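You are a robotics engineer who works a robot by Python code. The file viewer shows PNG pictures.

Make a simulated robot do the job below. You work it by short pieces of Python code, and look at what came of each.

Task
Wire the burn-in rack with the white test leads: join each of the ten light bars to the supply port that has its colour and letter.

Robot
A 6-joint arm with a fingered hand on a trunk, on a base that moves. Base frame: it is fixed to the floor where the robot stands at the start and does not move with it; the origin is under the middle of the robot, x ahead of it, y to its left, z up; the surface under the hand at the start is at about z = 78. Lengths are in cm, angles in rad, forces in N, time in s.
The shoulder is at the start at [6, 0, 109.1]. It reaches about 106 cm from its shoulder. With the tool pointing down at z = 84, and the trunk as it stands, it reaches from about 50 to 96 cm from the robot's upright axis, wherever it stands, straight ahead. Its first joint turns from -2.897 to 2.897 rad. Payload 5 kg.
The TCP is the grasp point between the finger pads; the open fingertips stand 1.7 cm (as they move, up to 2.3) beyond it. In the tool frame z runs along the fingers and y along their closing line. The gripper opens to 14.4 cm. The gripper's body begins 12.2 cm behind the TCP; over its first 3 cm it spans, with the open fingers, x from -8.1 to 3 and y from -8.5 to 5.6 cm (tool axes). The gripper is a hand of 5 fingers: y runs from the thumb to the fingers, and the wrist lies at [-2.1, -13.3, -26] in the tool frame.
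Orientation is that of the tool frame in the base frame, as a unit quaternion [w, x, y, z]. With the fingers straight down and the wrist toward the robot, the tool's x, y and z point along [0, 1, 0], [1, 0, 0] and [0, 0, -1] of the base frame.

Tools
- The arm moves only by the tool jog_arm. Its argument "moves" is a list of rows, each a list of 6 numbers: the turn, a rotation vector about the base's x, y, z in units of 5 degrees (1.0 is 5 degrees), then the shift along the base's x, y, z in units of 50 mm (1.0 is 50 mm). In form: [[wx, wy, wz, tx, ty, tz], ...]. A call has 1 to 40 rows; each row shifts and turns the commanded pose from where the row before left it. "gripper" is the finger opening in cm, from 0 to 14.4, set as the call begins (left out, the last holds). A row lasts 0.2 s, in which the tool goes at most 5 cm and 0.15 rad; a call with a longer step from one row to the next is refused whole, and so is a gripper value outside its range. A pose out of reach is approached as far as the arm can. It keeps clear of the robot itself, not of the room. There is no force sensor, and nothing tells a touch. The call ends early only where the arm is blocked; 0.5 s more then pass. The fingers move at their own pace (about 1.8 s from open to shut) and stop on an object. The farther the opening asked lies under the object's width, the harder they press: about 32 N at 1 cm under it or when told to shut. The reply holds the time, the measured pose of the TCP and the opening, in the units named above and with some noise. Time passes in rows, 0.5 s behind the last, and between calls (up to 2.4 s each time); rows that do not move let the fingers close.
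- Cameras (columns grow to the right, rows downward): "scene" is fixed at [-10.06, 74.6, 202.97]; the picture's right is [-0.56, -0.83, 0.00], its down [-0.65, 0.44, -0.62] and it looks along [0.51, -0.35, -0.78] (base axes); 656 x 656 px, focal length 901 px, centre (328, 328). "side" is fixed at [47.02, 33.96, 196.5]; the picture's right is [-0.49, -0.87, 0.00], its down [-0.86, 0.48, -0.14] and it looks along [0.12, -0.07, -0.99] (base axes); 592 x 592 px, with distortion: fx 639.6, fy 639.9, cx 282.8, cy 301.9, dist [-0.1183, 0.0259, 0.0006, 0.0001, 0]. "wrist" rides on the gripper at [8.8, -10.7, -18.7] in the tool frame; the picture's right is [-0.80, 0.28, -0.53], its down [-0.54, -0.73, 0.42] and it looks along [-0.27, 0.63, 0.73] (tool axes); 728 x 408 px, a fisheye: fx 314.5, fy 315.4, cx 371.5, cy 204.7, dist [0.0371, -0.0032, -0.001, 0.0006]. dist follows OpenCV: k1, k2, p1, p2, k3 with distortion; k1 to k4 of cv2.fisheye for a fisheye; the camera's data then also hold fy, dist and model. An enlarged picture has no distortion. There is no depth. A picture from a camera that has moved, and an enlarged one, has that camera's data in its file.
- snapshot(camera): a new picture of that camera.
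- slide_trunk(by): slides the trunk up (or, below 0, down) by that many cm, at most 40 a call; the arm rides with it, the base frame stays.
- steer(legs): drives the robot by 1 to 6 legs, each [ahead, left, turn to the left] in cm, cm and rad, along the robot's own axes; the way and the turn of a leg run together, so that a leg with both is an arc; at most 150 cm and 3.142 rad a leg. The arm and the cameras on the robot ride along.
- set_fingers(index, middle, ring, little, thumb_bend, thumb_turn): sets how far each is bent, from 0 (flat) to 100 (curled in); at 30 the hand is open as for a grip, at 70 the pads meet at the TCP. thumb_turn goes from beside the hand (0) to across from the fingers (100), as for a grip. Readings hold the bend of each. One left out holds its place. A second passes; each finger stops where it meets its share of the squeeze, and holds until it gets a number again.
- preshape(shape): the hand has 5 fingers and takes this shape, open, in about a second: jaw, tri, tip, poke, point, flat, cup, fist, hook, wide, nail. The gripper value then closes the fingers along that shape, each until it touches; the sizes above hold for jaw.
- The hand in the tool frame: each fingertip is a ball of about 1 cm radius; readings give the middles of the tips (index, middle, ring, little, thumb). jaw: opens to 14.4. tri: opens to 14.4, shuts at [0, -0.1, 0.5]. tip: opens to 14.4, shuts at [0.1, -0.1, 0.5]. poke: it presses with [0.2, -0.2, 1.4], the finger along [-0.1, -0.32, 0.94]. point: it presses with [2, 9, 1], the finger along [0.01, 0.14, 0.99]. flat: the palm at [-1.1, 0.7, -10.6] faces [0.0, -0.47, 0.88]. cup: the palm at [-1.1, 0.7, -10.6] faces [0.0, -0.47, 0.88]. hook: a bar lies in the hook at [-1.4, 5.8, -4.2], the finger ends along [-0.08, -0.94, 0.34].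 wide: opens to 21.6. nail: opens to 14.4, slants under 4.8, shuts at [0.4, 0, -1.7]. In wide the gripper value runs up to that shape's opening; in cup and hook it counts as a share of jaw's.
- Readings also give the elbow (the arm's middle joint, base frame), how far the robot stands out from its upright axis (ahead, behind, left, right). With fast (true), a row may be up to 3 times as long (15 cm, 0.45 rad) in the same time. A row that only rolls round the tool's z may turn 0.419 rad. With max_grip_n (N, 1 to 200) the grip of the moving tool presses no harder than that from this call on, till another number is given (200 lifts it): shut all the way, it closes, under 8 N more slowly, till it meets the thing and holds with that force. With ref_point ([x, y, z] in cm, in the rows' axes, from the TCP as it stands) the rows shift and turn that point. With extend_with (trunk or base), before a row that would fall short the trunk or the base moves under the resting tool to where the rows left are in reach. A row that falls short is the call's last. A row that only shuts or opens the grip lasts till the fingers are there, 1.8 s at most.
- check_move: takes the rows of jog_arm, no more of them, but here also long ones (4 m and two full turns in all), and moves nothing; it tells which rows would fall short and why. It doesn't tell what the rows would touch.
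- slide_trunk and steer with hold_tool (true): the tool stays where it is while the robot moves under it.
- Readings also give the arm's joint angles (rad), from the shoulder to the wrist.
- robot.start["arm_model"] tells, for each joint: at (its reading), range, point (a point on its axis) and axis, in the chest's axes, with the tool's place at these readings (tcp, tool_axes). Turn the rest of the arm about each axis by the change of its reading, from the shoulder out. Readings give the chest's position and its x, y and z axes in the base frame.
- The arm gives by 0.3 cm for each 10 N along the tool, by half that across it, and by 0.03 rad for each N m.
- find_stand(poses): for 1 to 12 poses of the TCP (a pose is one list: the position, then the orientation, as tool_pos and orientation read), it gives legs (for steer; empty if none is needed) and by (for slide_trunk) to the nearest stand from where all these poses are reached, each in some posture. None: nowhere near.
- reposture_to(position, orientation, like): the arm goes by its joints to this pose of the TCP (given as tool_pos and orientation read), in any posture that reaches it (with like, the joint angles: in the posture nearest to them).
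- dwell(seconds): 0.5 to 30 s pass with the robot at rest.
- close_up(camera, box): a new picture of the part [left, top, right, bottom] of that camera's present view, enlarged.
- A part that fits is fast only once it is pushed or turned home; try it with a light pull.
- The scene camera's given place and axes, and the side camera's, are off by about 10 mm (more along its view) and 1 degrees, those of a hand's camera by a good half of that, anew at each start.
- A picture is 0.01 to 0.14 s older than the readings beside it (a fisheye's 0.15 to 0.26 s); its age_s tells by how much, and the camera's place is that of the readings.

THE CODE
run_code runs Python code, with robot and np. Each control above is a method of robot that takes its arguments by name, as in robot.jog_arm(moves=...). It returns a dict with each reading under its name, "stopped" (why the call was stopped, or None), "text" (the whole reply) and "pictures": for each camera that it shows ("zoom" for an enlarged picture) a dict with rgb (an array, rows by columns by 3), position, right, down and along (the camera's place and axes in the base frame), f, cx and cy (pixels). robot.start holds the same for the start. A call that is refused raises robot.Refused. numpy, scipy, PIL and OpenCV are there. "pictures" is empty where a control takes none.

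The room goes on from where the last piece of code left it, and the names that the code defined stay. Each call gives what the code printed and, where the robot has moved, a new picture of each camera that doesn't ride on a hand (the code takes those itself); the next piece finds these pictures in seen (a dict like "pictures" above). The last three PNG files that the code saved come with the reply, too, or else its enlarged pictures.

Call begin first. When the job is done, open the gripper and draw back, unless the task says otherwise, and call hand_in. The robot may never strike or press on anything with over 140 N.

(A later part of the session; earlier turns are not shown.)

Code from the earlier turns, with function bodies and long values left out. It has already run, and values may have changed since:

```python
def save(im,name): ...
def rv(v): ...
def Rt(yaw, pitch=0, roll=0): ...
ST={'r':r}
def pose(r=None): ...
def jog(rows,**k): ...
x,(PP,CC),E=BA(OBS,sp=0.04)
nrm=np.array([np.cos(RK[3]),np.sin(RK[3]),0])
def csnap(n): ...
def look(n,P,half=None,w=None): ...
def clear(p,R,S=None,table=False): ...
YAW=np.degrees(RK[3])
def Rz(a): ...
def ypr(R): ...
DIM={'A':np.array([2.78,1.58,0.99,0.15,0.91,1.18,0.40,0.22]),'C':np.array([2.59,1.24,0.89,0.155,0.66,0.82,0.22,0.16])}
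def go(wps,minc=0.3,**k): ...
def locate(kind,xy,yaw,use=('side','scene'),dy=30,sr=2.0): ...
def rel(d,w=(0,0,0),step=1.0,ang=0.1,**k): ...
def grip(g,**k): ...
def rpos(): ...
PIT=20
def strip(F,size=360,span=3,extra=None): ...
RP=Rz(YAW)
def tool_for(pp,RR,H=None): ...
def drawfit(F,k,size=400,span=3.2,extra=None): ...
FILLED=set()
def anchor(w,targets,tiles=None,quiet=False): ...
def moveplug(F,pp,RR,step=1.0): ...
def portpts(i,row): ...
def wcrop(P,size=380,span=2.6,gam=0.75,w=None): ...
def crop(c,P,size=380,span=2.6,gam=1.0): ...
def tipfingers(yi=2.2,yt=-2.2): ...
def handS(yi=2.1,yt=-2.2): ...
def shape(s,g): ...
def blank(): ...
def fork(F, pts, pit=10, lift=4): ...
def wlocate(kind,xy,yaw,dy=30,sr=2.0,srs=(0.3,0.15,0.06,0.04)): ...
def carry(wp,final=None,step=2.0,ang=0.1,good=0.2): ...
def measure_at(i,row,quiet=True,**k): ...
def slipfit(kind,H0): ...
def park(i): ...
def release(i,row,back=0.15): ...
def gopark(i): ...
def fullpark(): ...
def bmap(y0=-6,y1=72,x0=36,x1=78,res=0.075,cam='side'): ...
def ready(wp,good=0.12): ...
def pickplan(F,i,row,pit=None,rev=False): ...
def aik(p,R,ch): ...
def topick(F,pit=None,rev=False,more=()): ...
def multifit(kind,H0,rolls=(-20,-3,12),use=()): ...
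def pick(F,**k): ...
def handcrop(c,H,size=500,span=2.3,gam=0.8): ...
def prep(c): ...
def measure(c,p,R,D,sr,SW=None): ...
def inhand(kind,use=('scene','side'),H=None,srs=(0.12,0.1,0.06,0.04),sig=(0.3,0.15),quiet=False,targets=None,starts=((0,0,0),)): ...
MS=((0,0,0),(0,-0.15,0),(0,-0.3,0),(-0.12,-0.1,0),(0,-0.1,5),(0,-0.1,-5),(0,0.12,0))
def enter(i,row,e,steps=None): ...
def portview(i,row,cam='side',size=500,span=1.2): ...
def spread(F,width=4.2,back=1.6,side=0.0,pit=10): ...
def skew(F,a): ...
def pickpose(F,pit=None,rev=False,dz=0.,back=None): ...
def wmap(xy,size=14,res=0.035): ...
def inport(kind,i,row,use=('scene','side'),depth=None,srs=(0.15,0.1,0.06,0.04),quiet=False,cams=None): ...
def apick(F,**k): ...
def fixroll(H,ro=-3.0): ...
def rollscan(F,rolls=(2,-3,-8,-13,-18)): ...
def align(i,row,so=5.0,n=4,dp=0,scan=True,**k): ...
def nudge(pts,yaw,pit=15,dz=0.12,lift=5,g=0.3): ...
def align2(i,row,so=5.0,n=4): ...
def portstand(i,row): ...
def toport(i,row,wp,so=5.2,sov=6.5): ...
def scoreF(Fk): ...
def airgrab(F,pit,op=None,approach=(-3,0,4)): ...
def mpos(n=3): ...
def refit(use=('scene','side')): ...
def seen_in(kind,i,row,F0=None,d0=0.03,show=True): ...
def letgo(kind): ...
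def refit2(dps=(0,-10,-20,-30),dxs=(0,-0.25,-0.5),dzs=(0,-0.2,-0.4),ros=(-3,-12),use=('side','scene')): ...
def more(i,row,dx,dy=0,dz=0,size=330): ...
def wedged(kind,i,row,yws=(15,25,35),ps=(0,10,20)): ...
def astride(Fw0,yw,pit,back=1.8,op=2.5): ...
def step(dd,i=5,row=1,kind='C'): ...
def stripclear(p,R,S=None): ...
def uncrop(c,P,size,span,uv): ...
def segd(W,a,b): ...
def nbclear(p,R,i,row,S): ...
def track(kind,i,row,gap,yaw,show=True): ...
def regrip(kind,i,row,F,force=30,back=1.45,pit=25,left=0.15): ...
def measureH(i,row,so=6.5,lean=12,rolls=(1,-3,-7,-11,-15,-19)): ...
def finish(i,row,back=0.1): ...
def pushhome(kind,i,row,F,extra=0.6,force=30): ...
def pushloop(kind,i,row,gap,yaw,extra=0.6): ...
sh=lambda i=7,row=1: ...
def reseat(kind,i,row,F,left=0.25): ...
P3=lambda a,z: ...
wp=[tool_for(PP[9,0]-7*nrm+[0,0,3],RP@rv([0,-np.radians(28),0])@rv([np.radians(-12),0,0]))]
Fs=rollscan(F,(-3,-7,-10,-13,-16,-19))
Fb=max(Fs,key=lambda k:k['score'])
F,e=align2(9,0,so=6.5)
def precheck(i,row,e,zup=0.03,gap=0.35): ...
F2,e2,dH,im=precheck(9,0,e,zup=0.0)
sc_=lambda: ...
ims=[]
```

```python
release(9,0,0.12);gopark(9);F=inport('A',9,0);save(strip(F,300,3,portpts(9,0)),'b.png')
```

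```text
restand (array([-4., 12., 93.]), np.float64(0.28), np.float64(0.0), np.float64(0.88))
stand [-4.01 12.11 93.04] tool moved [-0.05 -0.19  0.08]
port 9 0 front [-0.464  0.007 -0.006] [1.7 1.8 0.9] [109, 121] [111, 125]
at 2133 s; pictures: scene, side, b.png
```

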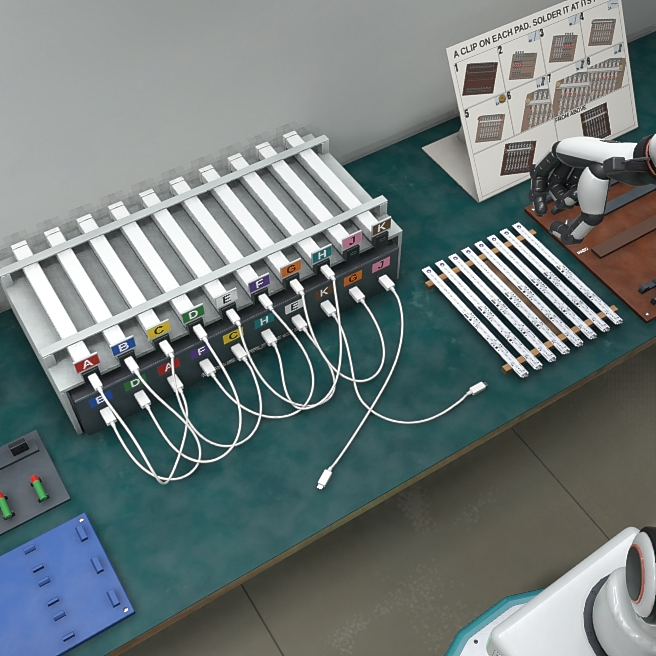

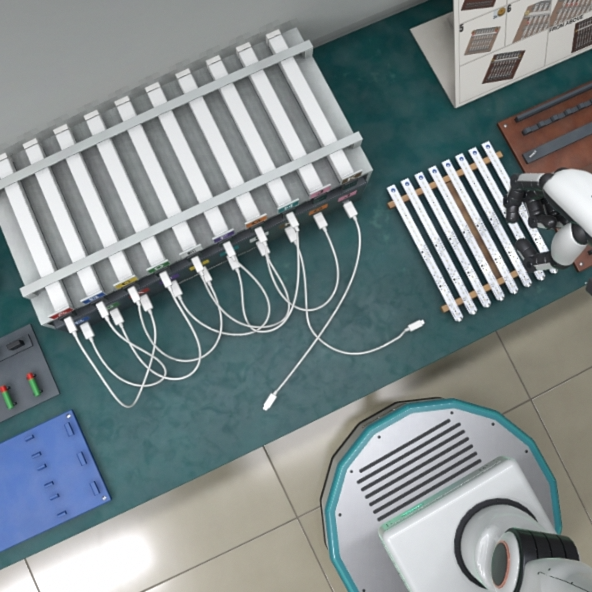

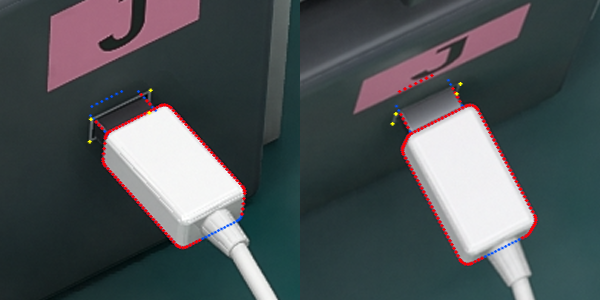

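```python
def pushhome(kind,i,row,F,extra=0.6,force=30,pit=27):
    g=RP.T@(F['p']-PP[i,row]);gap0=max(0,-g[0]);yaw=ypr(RP.T@F['R'])[0]
    regrip(kind,i,row,F,force,pit=pit,left=0.2);dz=-(F['p']-F['R'][:,0]*1.45-PP[i,row])[2]+0.07
    rel([0,0,dz],step=0.1);pushloop(kind,i,row,gap0,yaw,extra)
pushhome('A',9,0,F);gopark(9);F=inport('A',9,0);save(strip(F,300,3,portpts(9,0)),'b.png')
```

```text
regrip shift [ 0.13  0.07 -0.03] [117] True
  plug [-0.48  0.01  0.01] [ 2.4  0.8 -0.5] [76, 70] [82, 80] w 1.39
cmd 0.2 0.12 hand -0.01
  plug [-0.47  0.01 -0.01] [ 1.4  0.9 -0.1] [75, 66] [80, 74] w 1.39
cmd 0.4 0.12 hand 0.05
  plug [-0.47 -0.   -0.  ] [ 2.6  1.4 -0.3] [76, 73] [80, 81] w 1.39
cmd 0.6 0.25 hand 0.11
  plug [-0.46  0.01  0.01] [ 2.7  2.  -0.2] [76, 72] [82, 78] w 1.39
cmd 0.8 0.38 hand 0.15
  plug [-0.43  0.02  0.  ] [ 2.   2.7 -0.2] [78, 68] [84, 78] w 1.4
cmd 0.8 0.49 hand 0.15
  plug [-0.42  0.02  0.01] [ 1.7  2.3 -0.2] [78, 70] [85, 81] w 1.42
cmd 0.92 0.49 hand 0.39
  plug [-0.15 -0.03  0.  ] [ 6.1  2.7 -0.3] [56, 63] [60, 69] w 1.3
cmd 0.92 0.71 hand 0.47
  plug [-0.08  0.01 -0.  ] [ 6.2  2.1 -1.2] [76, 63] [80, 68] w 1.25
cmd 1.12 0.93 hand 0.62
  plug [-0.02  0.08 -0.01] [-0.8  1.   0.6] [65, 56] [70, 68] w 1.27
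Traceback (most recent call last):
  File "code217", line 5, in <module>
    pushhome('A',9,0,F);gopark(9);F=inport('A',9,0);save(strip(F,300,3,portpts(9,0)),'b.png')
    ~~~~~~~~^^^^^^^^^^^
  File "code217", line 4, in pushhome
    rel([0,0,dz],step=0.1);pushloop(kind,i,row,gap0,yaw,extra)
                           ~~~~~~~~^^^^^^^^^^^^^^^^^^^^^^^^^^^
  File "code196", line 7, in pushloop
    if abs(yaw)>16 or sum(n)<40 or abs(y)>0.9: raise RuntimeError('plug askew or not seen; still holding')
                                               ^^^^^^^^^^^^^^^^^^^^^^^^^^^^^^^^^^^^^^^^^^^^^^^^^^^^^^^^^^^
RuntimeError: plug askew or not seen; still holding
at 2153 s; pictures: scene, side, c.png
```

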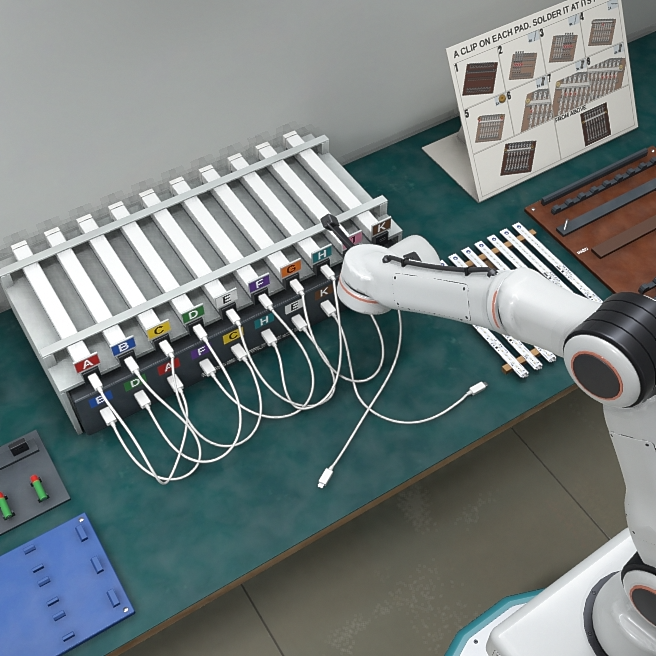

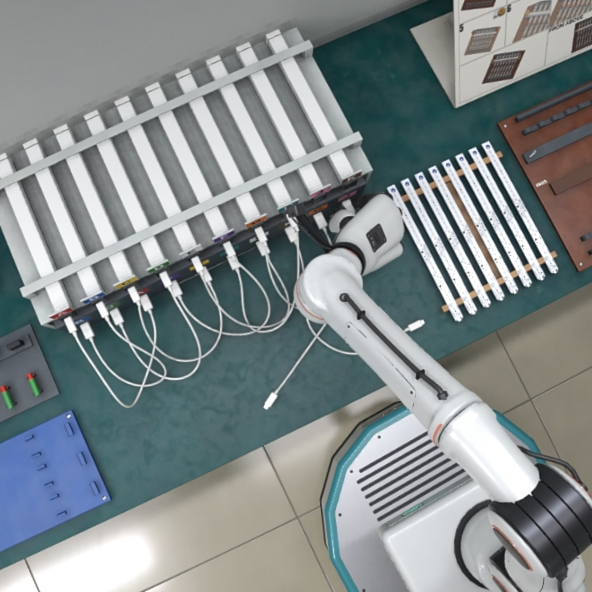

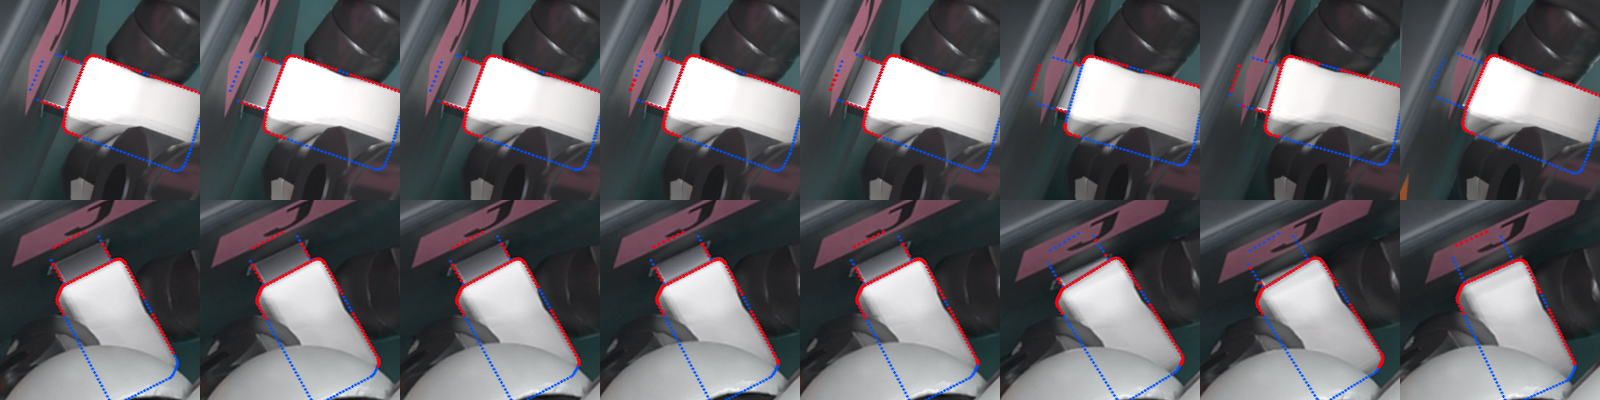

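```python
p0,x,y=ST['push']
rel(RP@[0.1,-0.25,0],step=0.1);x+=0.1;track('A',9,0,0.03,0);m=float((mpos()-p0)@nrm);print(x,m)
rel(-nrm*max(0,x-m-0.15),step=0.15);track('A',9,0,0.03,0);letgo('A');gopark(9);F=inport('A',9,0);save(strip(F,300,3,portpts(9,0)),'b.png')
save(bmap(-8,50,36,78,0.07),'a.png')
```

```text
plug [ 0.02  0.06 -0.01] [-1.4  1.4  2.4] [65, 64] [71, 70] w 1.28
1.2200000000000002 0.6576492840782698
  plug [0.02 0.05 0.  ] [-1.1  0.3  0.6] [67, 65] [72, 68] w 1.28
port 9 0 front [0.011 0.047 0.017] [-0.7 -0.2  2.4] [105, 116] [105, 117]
at 2163 s; pictures: scene, side, b.png, a.png
```

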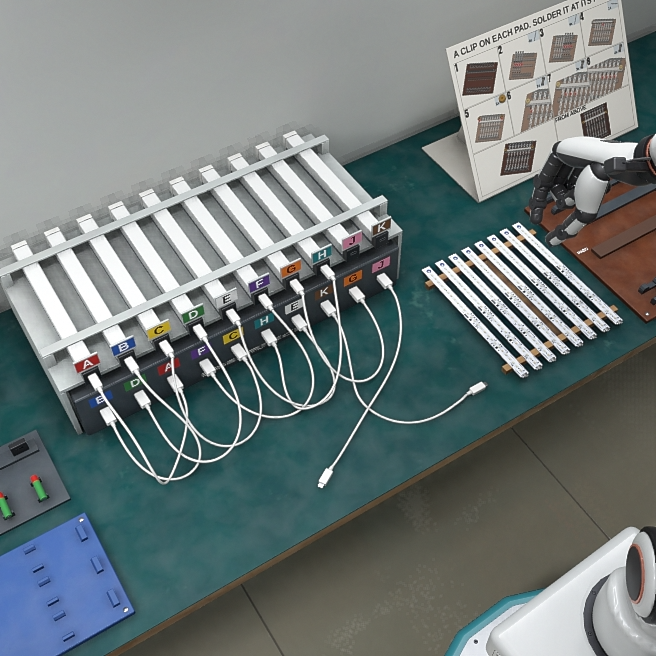

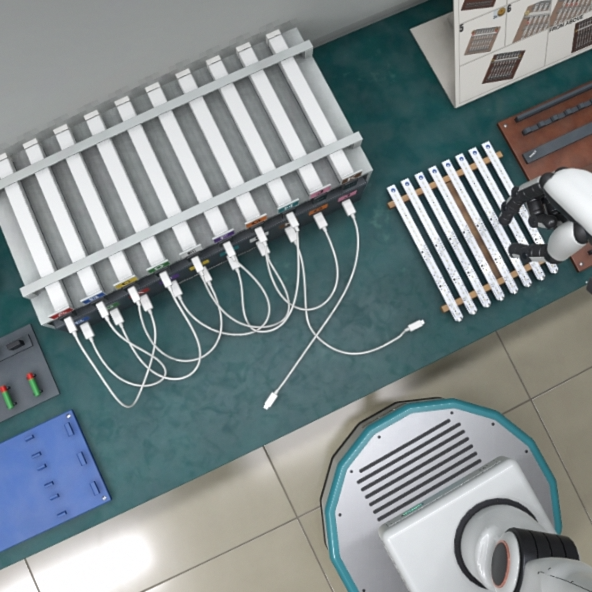

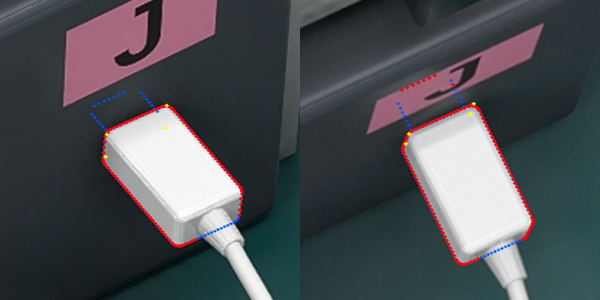

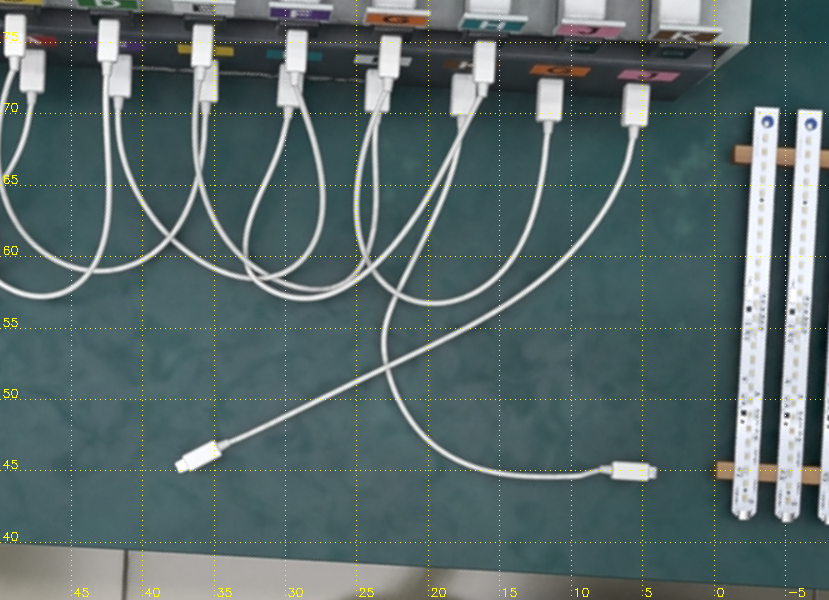

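```python
FILLED.add((9,0))
F=locate('C',(46,35.8),117);F['kind']='C'
topick(F);Fh=apick(F,force=14,lift=2.0);rel([0.5,-1,1.5]);print(ST['r']['grip_width'],rpos());Fh=refit()
save(strip(Fh,300,2.5),'a.png')
F,e=toport(8,1,[[([49,30,87],Rz(110)),([53,22,95],Rz(80))],[([57,15,98],Rz(40)),([62,11,98],Rz(5))]])
Fs=rollscan(F,(1,-3,-7,-11,-15));print([round(k['score']) for k in Fs],ST['r']['grip_width'])
```

```text
[(0.95, array([46.07, 35.94]), np.int64(117)), (0.94, array([46.07, 35.94]), np.int64(117))]
C front [45.53  37.019 78.348] [116.8  -0.1   1.9] [112, 99] [112, 99]
skew 0 (16.47, 74)
hover fit [0.098 0.031 0.067] [116.9  -0.2   0. ] [77] [77]
down: aim 77.5 read 77.52 77.29
width 0.85 0.73
in hand [ 1.805 -0.322 -0.525] ypr [ 5.6  4.  -9.8] pinch [-1.746 -0.268  0.694] [59, 35] [62, 44]
refit [ 1.748 -0.249 -0.383] [ 3.5  0.1 -1.5] [61] [62]
0.73 [46.65 34.87 80.87]
refit [ 1.767 -0.279 -0.443] [ 3.5  1.  -1.2] [62, 56, 75] [65, 58, 83] 182
tip [-5.875 -2.824  0.615] [-1.  13.3 -7.3] in hand [ 1.726 -0.209 -0.177] [ 2.4  2.2 -8.8] anch 2 [67, 53] [69, 59] sd [0.005 0.018 0.036]
rollscan [90, 89, 103, 96, 87, 80] [ 1.707 -0.183 -0.13 ] [ 1.9  1.3 -7.1] [66, 51]
tip [-4.575 -0.169 -0.077] [-3.3  0.9 -0.6] in hand [ 1.731 -0.107 -0.156] [-0.9  2.6 -7.4] anch 1 [67, 17] [68, 17] sd [0.004 0.01  0.026]
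tip [-4.548  0.056  0.047] [ 0.5 -0.3 -0.2] in hand [ 1.72 -0.12 -0.14] [-0.5  2.2 -7.4] anch 1 [68, 14] [69, 14] sd [0.004 0.01  0.026]
[57, 62, 70, 75, 69] 0.5
at 2193 s; pictures: scene, side, a.png, c.png
```

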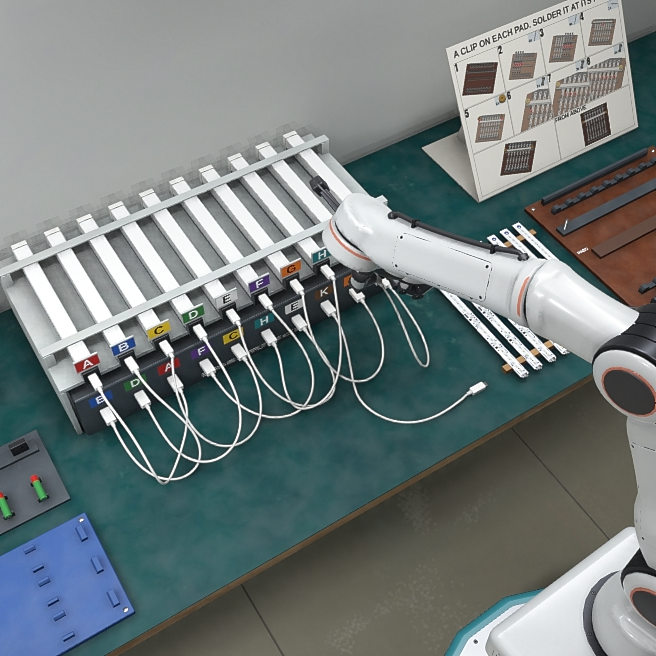

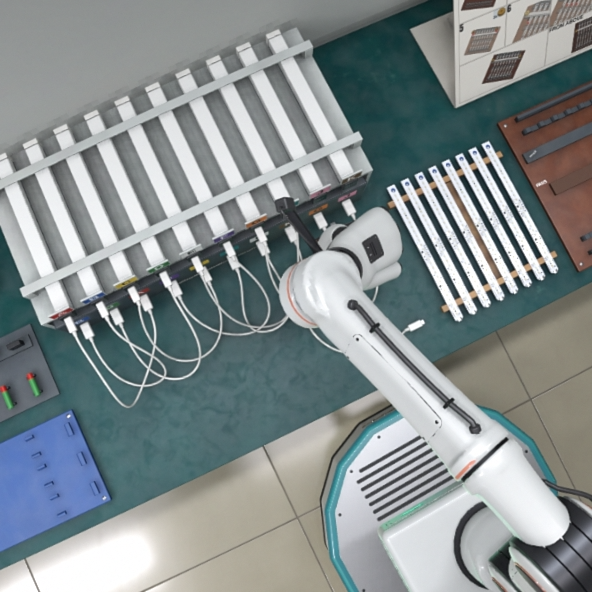

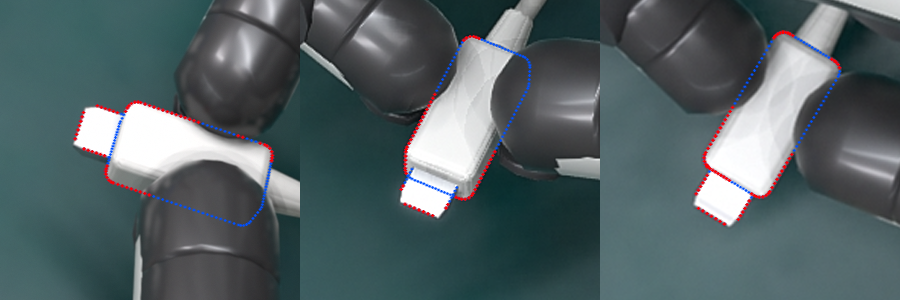

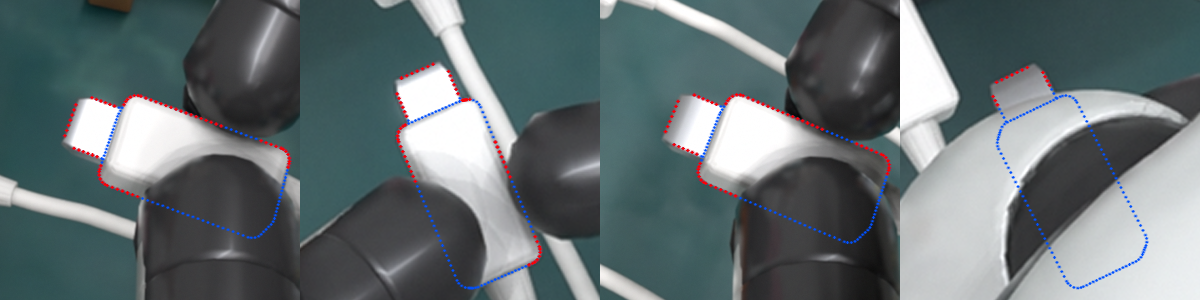

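```python
F2,e2,dH,im=precheck(8,1,e,zup=0.05);ims=[im]
if len(F2['n'])>1 and 10<=F2['n'][1]<25 and abs(e2[1]-0.015)>0.05: rel(RP@[0,(0.015-e2[1])*0.8,0]);print('side shift',0.015-e2[1])
if np.linalg.norm(dH)<0.15:
    for dx,dz in ((0.28,0),(0.15,0),(0.15,0.01)): ims.append(more(8,1,dx,0,dz,size=280))
save(np.hstack(ims),'a.png')
```

```text
tip [-0.36   0.008 -0.042] [ 0.4 -1.  -1.1] in hand [ 1.695 -0.099 -0.105] [-0.8  1.5 -8.7] anch 0 [59] [59] sd [0.006 0.02  0.054]
tip moved in hand [-0.01 -0.02 -0.05] False
aim -0.07 tip [-0.05  0.03 -0.04] [-0.5 -3.2 -0.5] slip [-0.03 -0.02  0.08] [39] 0.5
aim 0.08 tip [ 0.14  0.11 -0.03] [-0.1 -3.1 -0.9] slip [-0.03 -0.04  0.06] [39] 0.5
aim 0.23 tip [ 0.05  0.06 -0.2 ] [0.3 0.6 0.6] slip [0.17 0.01 0.16] [38] 0.46
at 2198 s; pictures: scene, side, a.png
```

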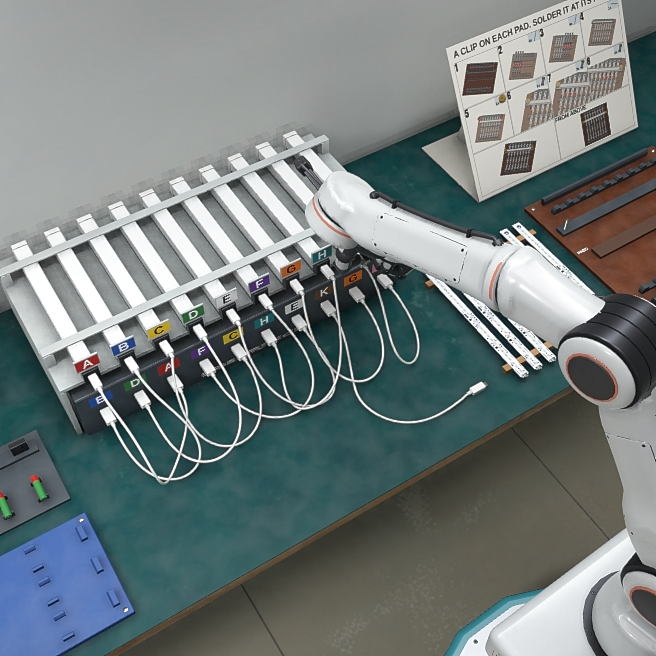

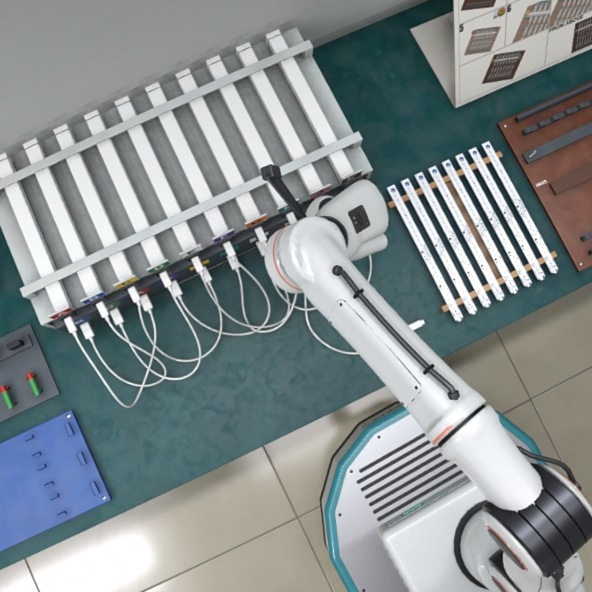

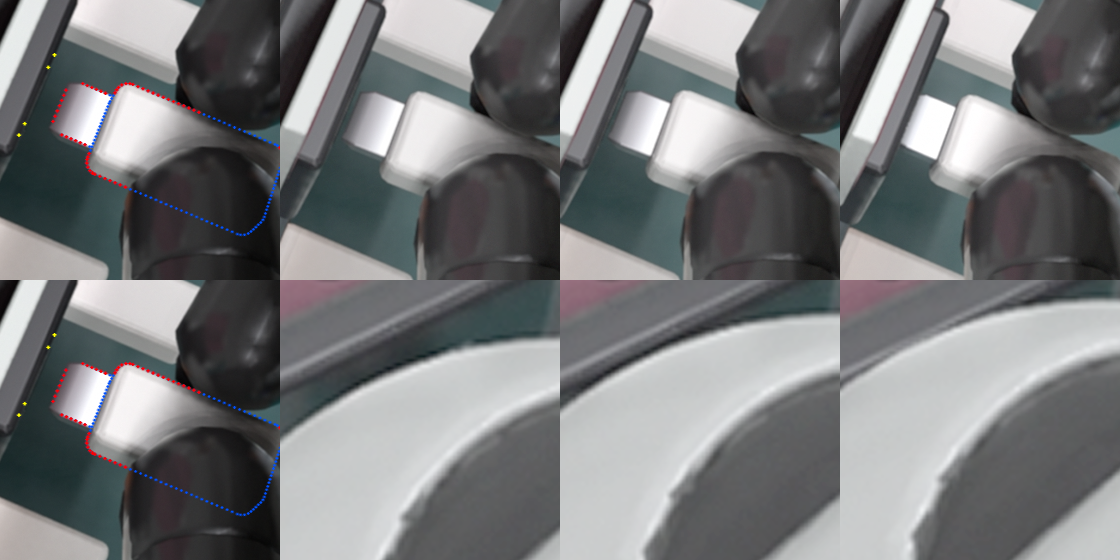

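```python
def wmore(i,row,dx,dy=0,dz=0):
    more(i,row,dx,dy,dz,size=100);return wcrop(PP[i,row]-nrm*0.6,400,1.3,0.9)
ims=[wcrop(PP[8,1]-nrm*0.6,400,1.3,0.9),wmore(8,1,0.12,0,0.05),wmore(8,1,0.12,0,0.02)]
save(np.hstack(ims),'a.png')
```

```text
aim 0.35 tip [0.07 0.18 0.07] [3.2 3.1 1.6] slip [0.2  0.04 0.13] [35] 0.43
aim 0.47 tip [0.24 0.21 0.13] [4.3 2.4 1.7] slip [0.22 0.05 0.13] [37] 0.42
at 2199 s; pictures: scene, side, a.png
```

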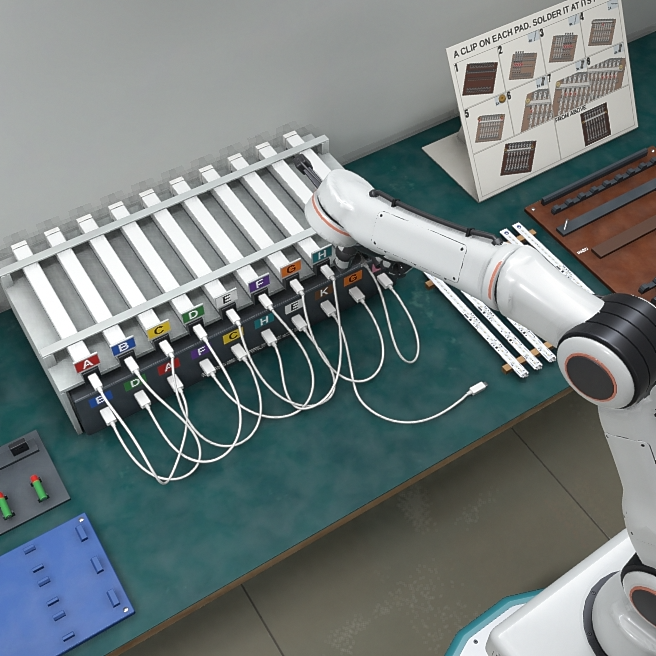

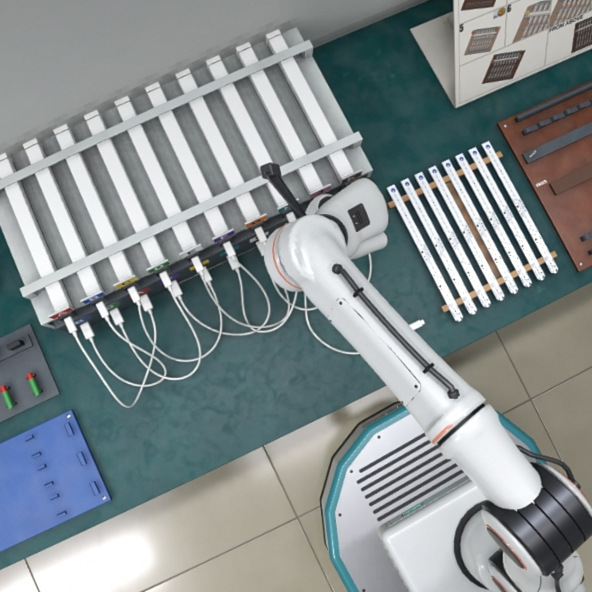

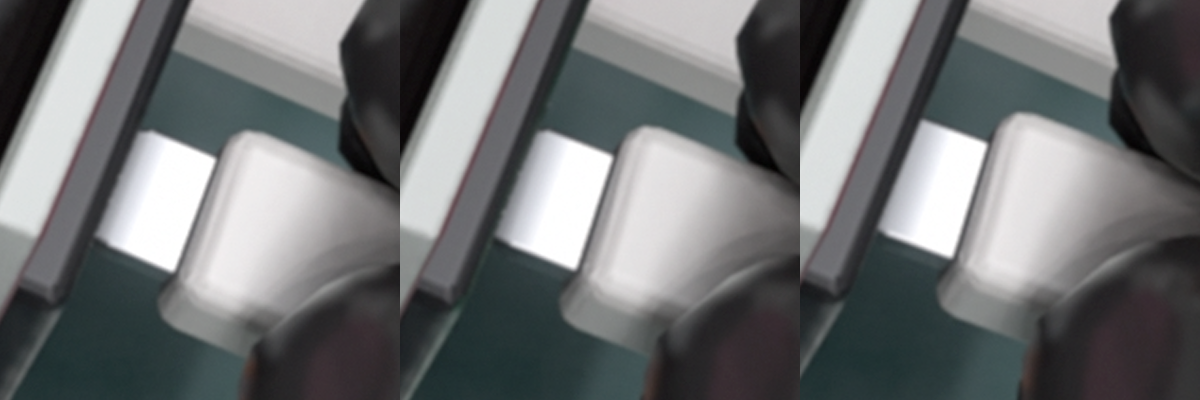

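```python
im0=wmore(8,1,0.13,0,0.02)
release(8,1,0.03);gopark(8);F=inport('C',8,1);F['kind']='C';save(np.hstack([im0,strip(F,400,3,portpts(8,1))]),'b.png')
```

```text
aim 0.6 tip [0.11 0.29 0.16] [4.4 6.5 2.2] slip [0.49 0.02 0.19] [30] 0.42
port 8 1 front [-0.451  0.055 -0.034] [-0.5  3.2  4.6] [110, 108] [111, 124]
at 2210 s; pictures: scene, side, b.png
```

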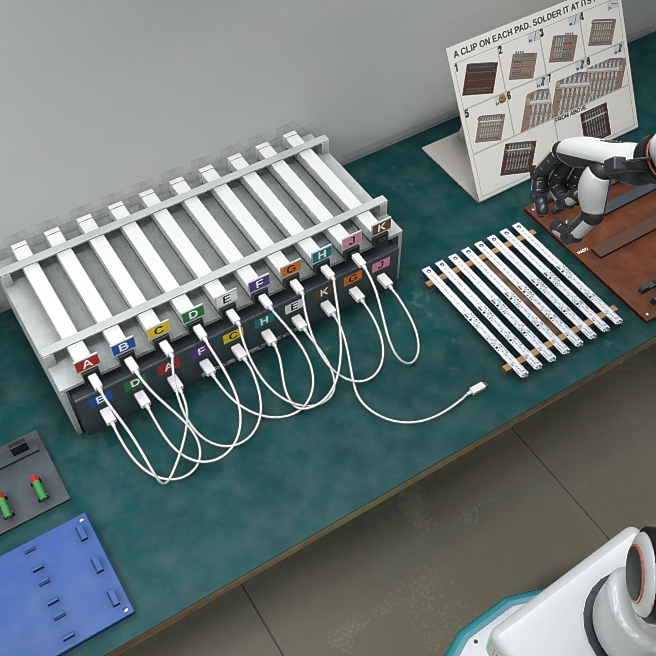

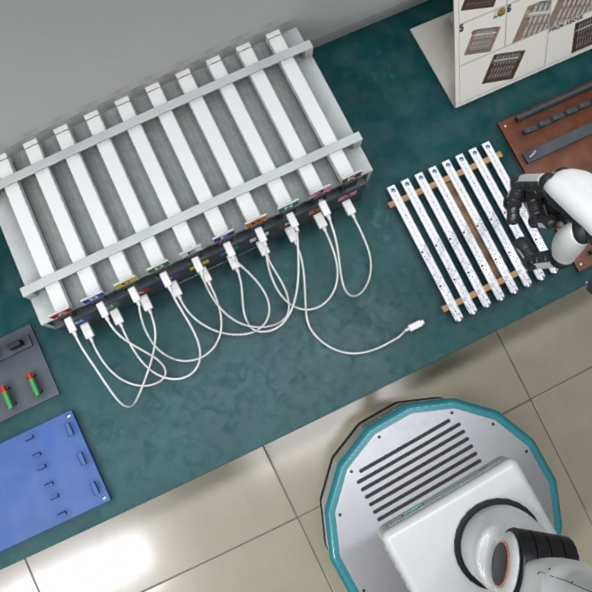

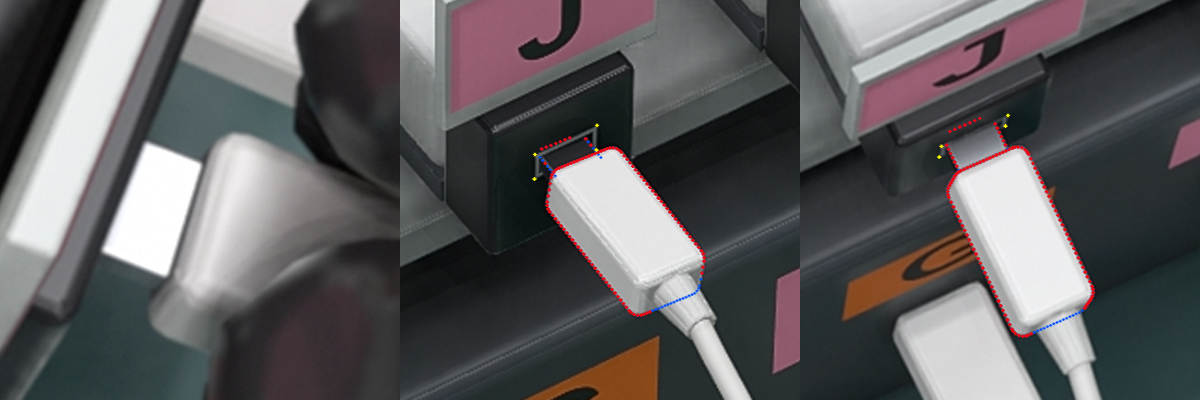

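```python
def pushloop(kind,i,row,gap,yaw,extra=0.6):
    gap0=gap;p0=mpos();x=0;y=0;m=0;ims=[];good=0;wig=0
    try:
        for it in range(14):
            gap,yaw,n,im=track(kind,i,row,gap,yaw);ims.append(im)
            if abs(yaw)>16 or sum(n)<40: raise RuntimeError('plug askew or not seen; still holding')
            flush=(gap<0.04 and abs(yaw)<1.8) or (gap<0.015 and abs(yaw)<3.3)
            if flush:
                good+=1
                if good>1 or x-m>0.45: break
            dy=np.sign(yaw)*min(0.22,0.05+0.03*abs(yaw)) if abs(yaw)>=1.8 and not flush else 0
            if abs(y+dy)>0.8: dy=0
            dx=0 if (abs(yaw)>5 and gap>0.2) or x-m>0.5 or x>gap0+extra+0.2 else 0.2
            if gap>0.2 and x-m>0.5 and wig<3:
                wig+=1;rel(RP@[0.08,dy*0.5,0.12]);rel([0,0,-0.2]);rel([0,0,0.12]);x+=0.08;y+=dy*0.5;print('wiggle')
            elif dx==0 and dy==0: break
            else: rel(RP@[dx,dy,0],step=0.1);x+=dx;y+=dy
            m=float((mpos(2)-p0)@nrm);print('cmd',round(x,2),round(y,2),'hand',round(m,2))
    finally: ST['ims']=np.hstack(ims[-8:]);save(ST['ims'],'c.png');ST['push']=(p0,x,y)
    if gap>0.12: raise RuntimeError('not home; still holding')
    rel(-nrm*max(0,x-m-0.12)-RP[:,1]*y*0.2,step=0.15);letgo(kind)
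pushhome('C',8,1,F);gopark(8);F=inport('C',8,1);save(strip(F,300,3,portpts(8,1)),'b.png')
```

```text
regrip shift [ 0.21 -0.01 -0.01] [96] True
  plug [-0.46  0.01 -0.01] [3.9 5.8 1.9] [52, 69] [56, 76] w 0.95
cmd 0.2 0.17 hand -0.02
  plug [-0.45  0.03 -0.  ] [3.  4.3 1.3] [70, 74] [74, 84] w 0.94
cmd 0.4 0.31 hand 0.06
  plug [-0.44  0.04 -0.01] [2.5 4.6 1.7] [44, 72] [56, 83] w 0.94
cmd 0.6 0.43 hand 0.14
  plug [-0.42  0.03 -0.01] [2.7 3.8 1.7] [45, 77] [54, 81] w 0.93
cmd 0.8 0.56 hand 0.26
  plug [-0.4   0.02 -0.01] [3.1 5.7 2.2] [48, 66] [51, 69] w 0.93
wiggle
cmd 0.88 0.63 hand 0.5
  plug [-0.35 -0.01 -0.  ] [7.2 2.4 1.8] [42, 56] [50, 64] w 0.89
Traceback (most recent call last):
  File "code223", line 22, in <module>
    pushhome('C',8,1,F);gopark(8);F=inport('C',8,1);save(strip(F,300,3,portpts(8,1)),'b.png')
    ~~~~~~~~^^^^^^^^^^^
  File "code217", line 4, in pushhome
    rel([0,0,dz],step=0.1);pushloop(kind,i,row,gap0,yaw,extra)
                           ~~~~~~~~^^^^^^^^^^^^^^^^^^^^^^^^^^^
  File "code223", line 20, in pushloop
    if gap>0.12: raise RuntimeError('not home; still holding')
                 ^^^^^^^^^^^^^^^^^^^^^^^^^^^^^^^^^^^^^^^^^^^^^
RuntimeError: not home; still holding
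at 2229 s; pictures: scene, side, c.png
```

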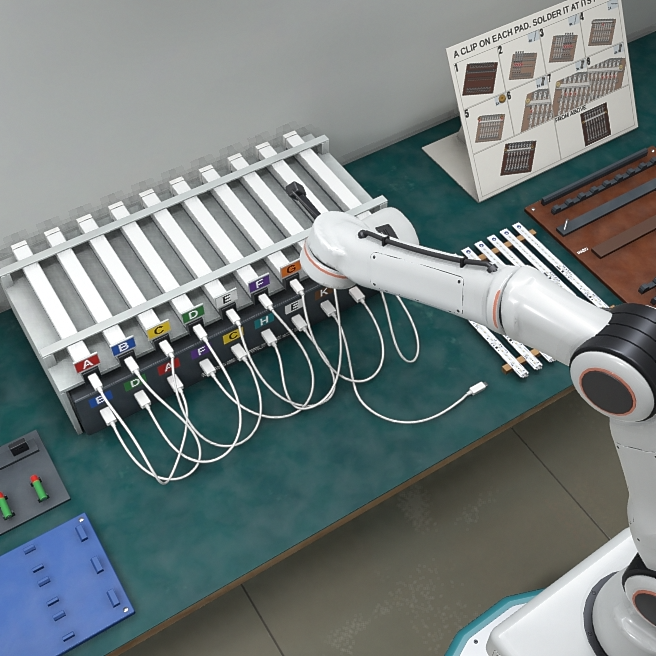

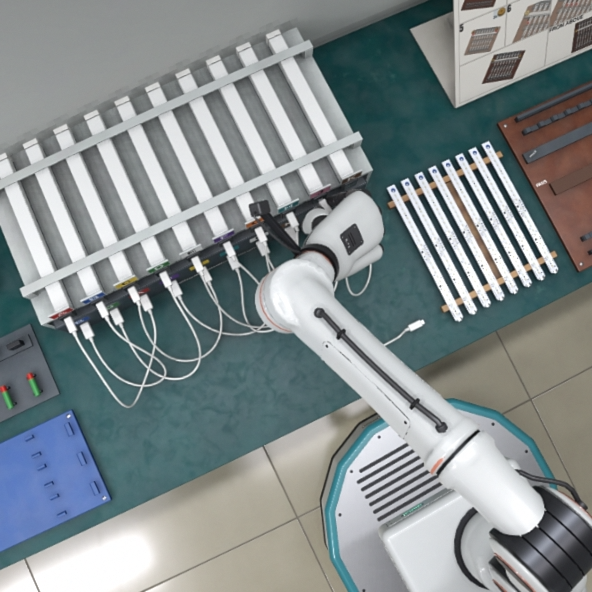

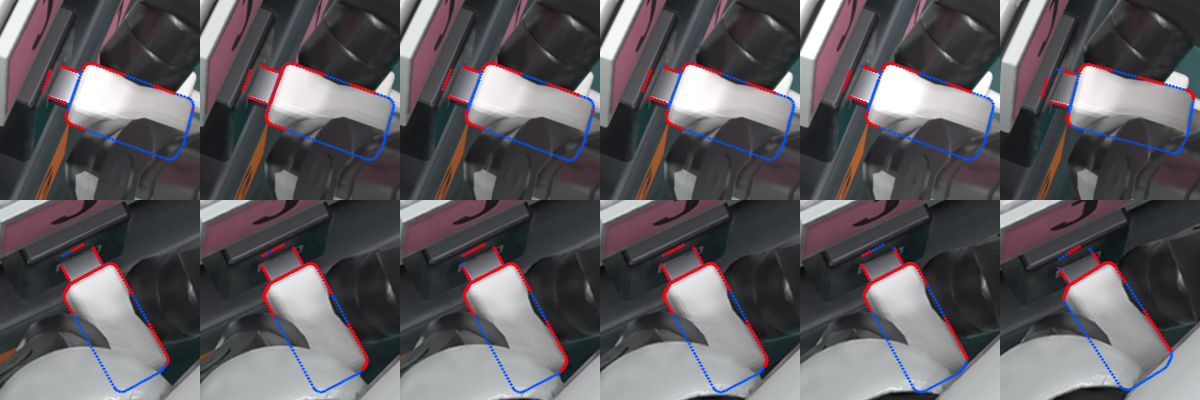

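```python
p0,x,y=ST['push'];ims=[];gap,yaw=0.35,7
def st(dd,i=8,row=1,kind='C'):
    global gap,yaw,x,y
    rel(RP@np.array(dd,float),step=0.1);x+=dd[0];y+=dd[1];print('cmd',round(x,2),round(y,2),'hand',(RP.T@(mpos()-p0)).round(2));gap,yaw,n,im=track(kind,i,row,gap,yaw);ims.append(im)
st([-0.15,0.2,0])
for k in range(6):
    if gap<0.03 and abs(yaw)<2.5: break
    st([0.12 if yaw<4 else 0,np.clip(0.04*yaw,-0.15,0.18),0])
    if y>1.4 or abs(yaw)>12: break
save(np.hstack(ims),'c.png')
```

```text
cmd 0.73 0.83 hand [ 0.38  0.41 -0.  ]
  plug [-0.35 -0.01 -0.01] [6.1 0.6 1.5] [44, 60] [53, 67] w 0.9
cmd 0.73 1.01 hand [0.33 0.51 0.06]
  plug [-0.35 -0.    0.  ] [5.9 0.9 1.4] [67, 59] [75, 67] w 0.9
cmd 0.73 1.19 hand [0.45 0.49 0.12]
  plug [-0.35 -0.   -0.01] [5.2 1.  1.6] [63, 56] [73, 63] w 0.91
cmd 0.73 1.37 hand [0.49 0.61 0.03]
  plug [-0.34  0.   -0.01] [4.9 0.9 1.7] [63, 55] [71, 63] w 0.91
cmd 0.73 1.55 hand [0.52 0.78 0.11]
  plug [-0.35  0.   -0.01] [4.5 0.4 2. ] [65, 54] [76, 60] w 0.9
at 2232 s; pictures: scene, side, c.png
```

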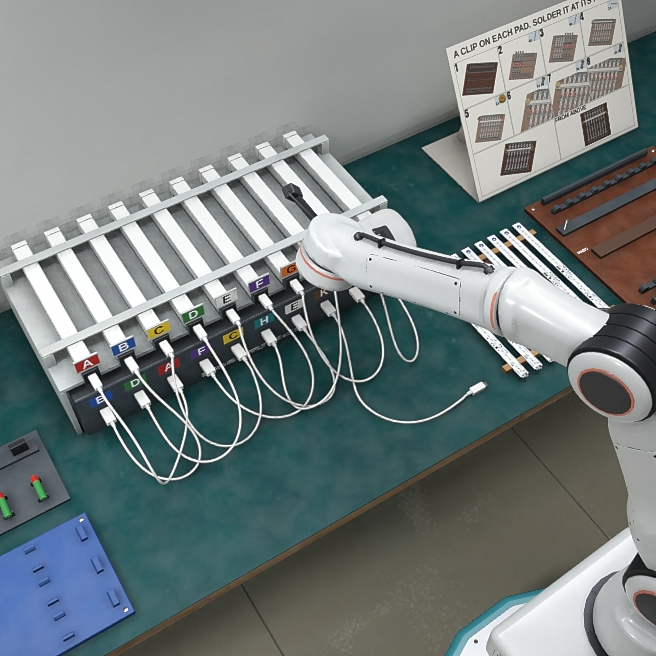

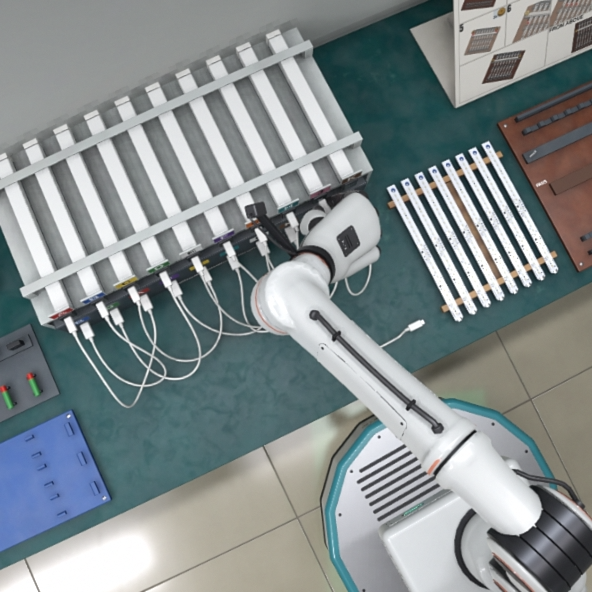

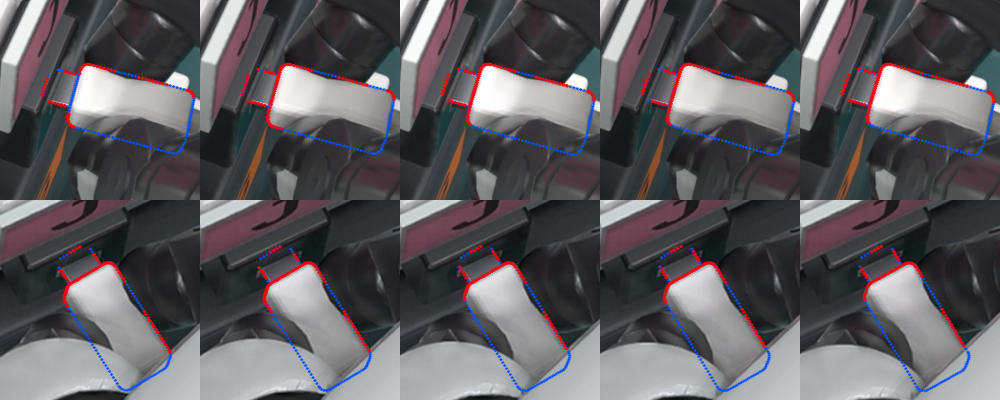

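```python
p,R=pose();print(ypr(R),ypr(Rt(YAW+3,27)),np.array(ST['r']['fingertips'])[[0,4]])
S=handS(1.45,-1.45);print(nbclear(p,R,7,1,S),clear(p,R,S))
w=csnap('wrist');im=w['rgb'].copy();im2=crop(look('scene',PP[7,1]),PP[7,1]+[-2,-2,0],408,5)
rel(RP@[-0.15,-0.75,0],step=0.15);x-=0.15;y-=0.75;print((RP.T@(mpos()-p0)).round(2),ypr(pose()[1]),np.array(ST['r']['fingertips'])[[0,4]]);gap,yaw,n,_=track('C',8,1,gap,yaw)
save(np.hstack([im,im2]),'a.png')
```

```text
[ -1.2  26.7 179.5] [ -0.3  27.  180. ] [[ 0.19  2.05  0.62]
 [-0.21 -0.61  0.09]]
[1.1, 1.54, 1.81] (0.42, 0)
[0.46 0.56 0.1 ] [ -0.9  26.8 179.6] [[ 0.17  1.86  0.71]
 [-0.19 -0.72  0.1 ]]
  plug [-0.35 -0.01 -0.  ] [5.6 1.1 2.1] [65, 56] [77, 62] w 0.9
at 2234 s; pictures: scene, side, a.png
```

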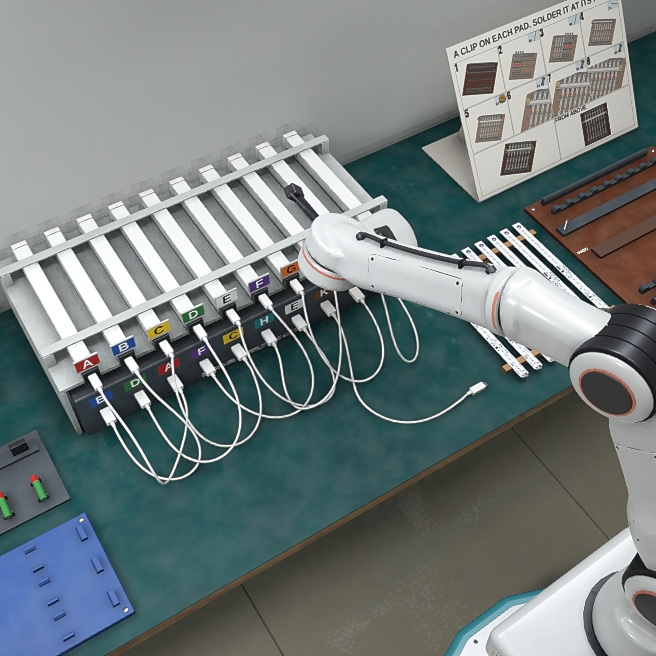

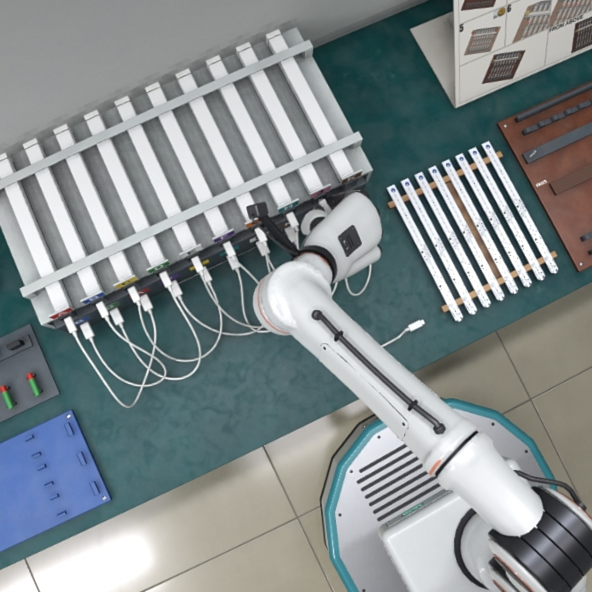

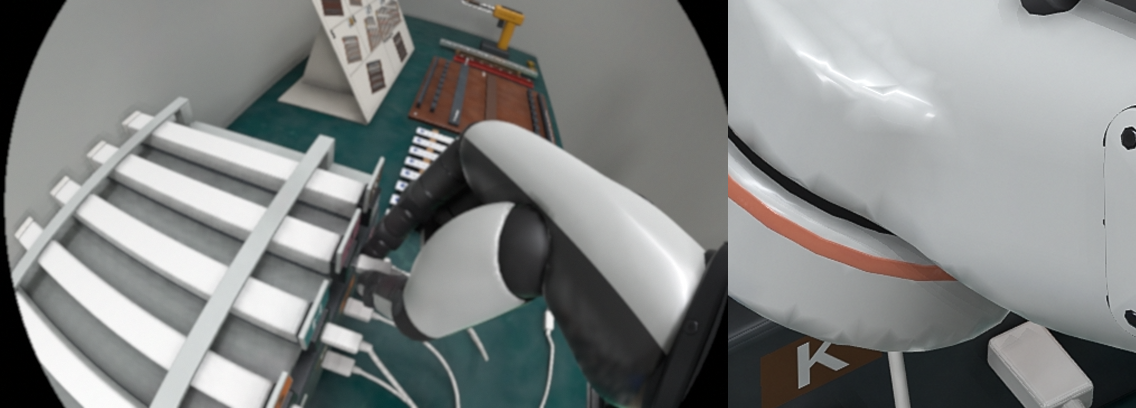

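```python
ims=[np.vstack([wcrop(PP[8,1]-nrm*1.0,420,2.0),crop(look('side',PP[8,1]),PP[8,1]-nrm*0.8,420,2.0,0.7)])]
rel(RP@[-0.1,-0.4,0],step=0.15);print((RP.T@(mpos()-p0)).round(2),np.array(ST['r']['fingertips'])[[0,4]])
grip(DIM['C'][1]+1.8);jog([[0.]*6]);rel(RP@[-0.3,-0.2,0.3],step=0.3);rel([0,0,2.7],step=0.8);rel(-nrm*4+[0,0,2],step=1.5)
gopark(8);F=inport('C',8,1);F['kind']='C'
ims.append(np.vstack([crop(look(n,PP[8,1]),PP[8,1]-nrm*0.5,420,1.4,0.7) for n in('scene','side')]))
save(np.hstack(ims),'a.png')
```

```text
[0.38 0.45 0.05] [[ 0.16  1.82  0.76]
 [-0.23 -0.76  0.15]]
port 8 1 front [-0.36  -0.016  0.014] [ 5.7 -1.7  3.8] [105, 112] [108, 112]
at 2244 s; pictures: scene, side, a.png
```

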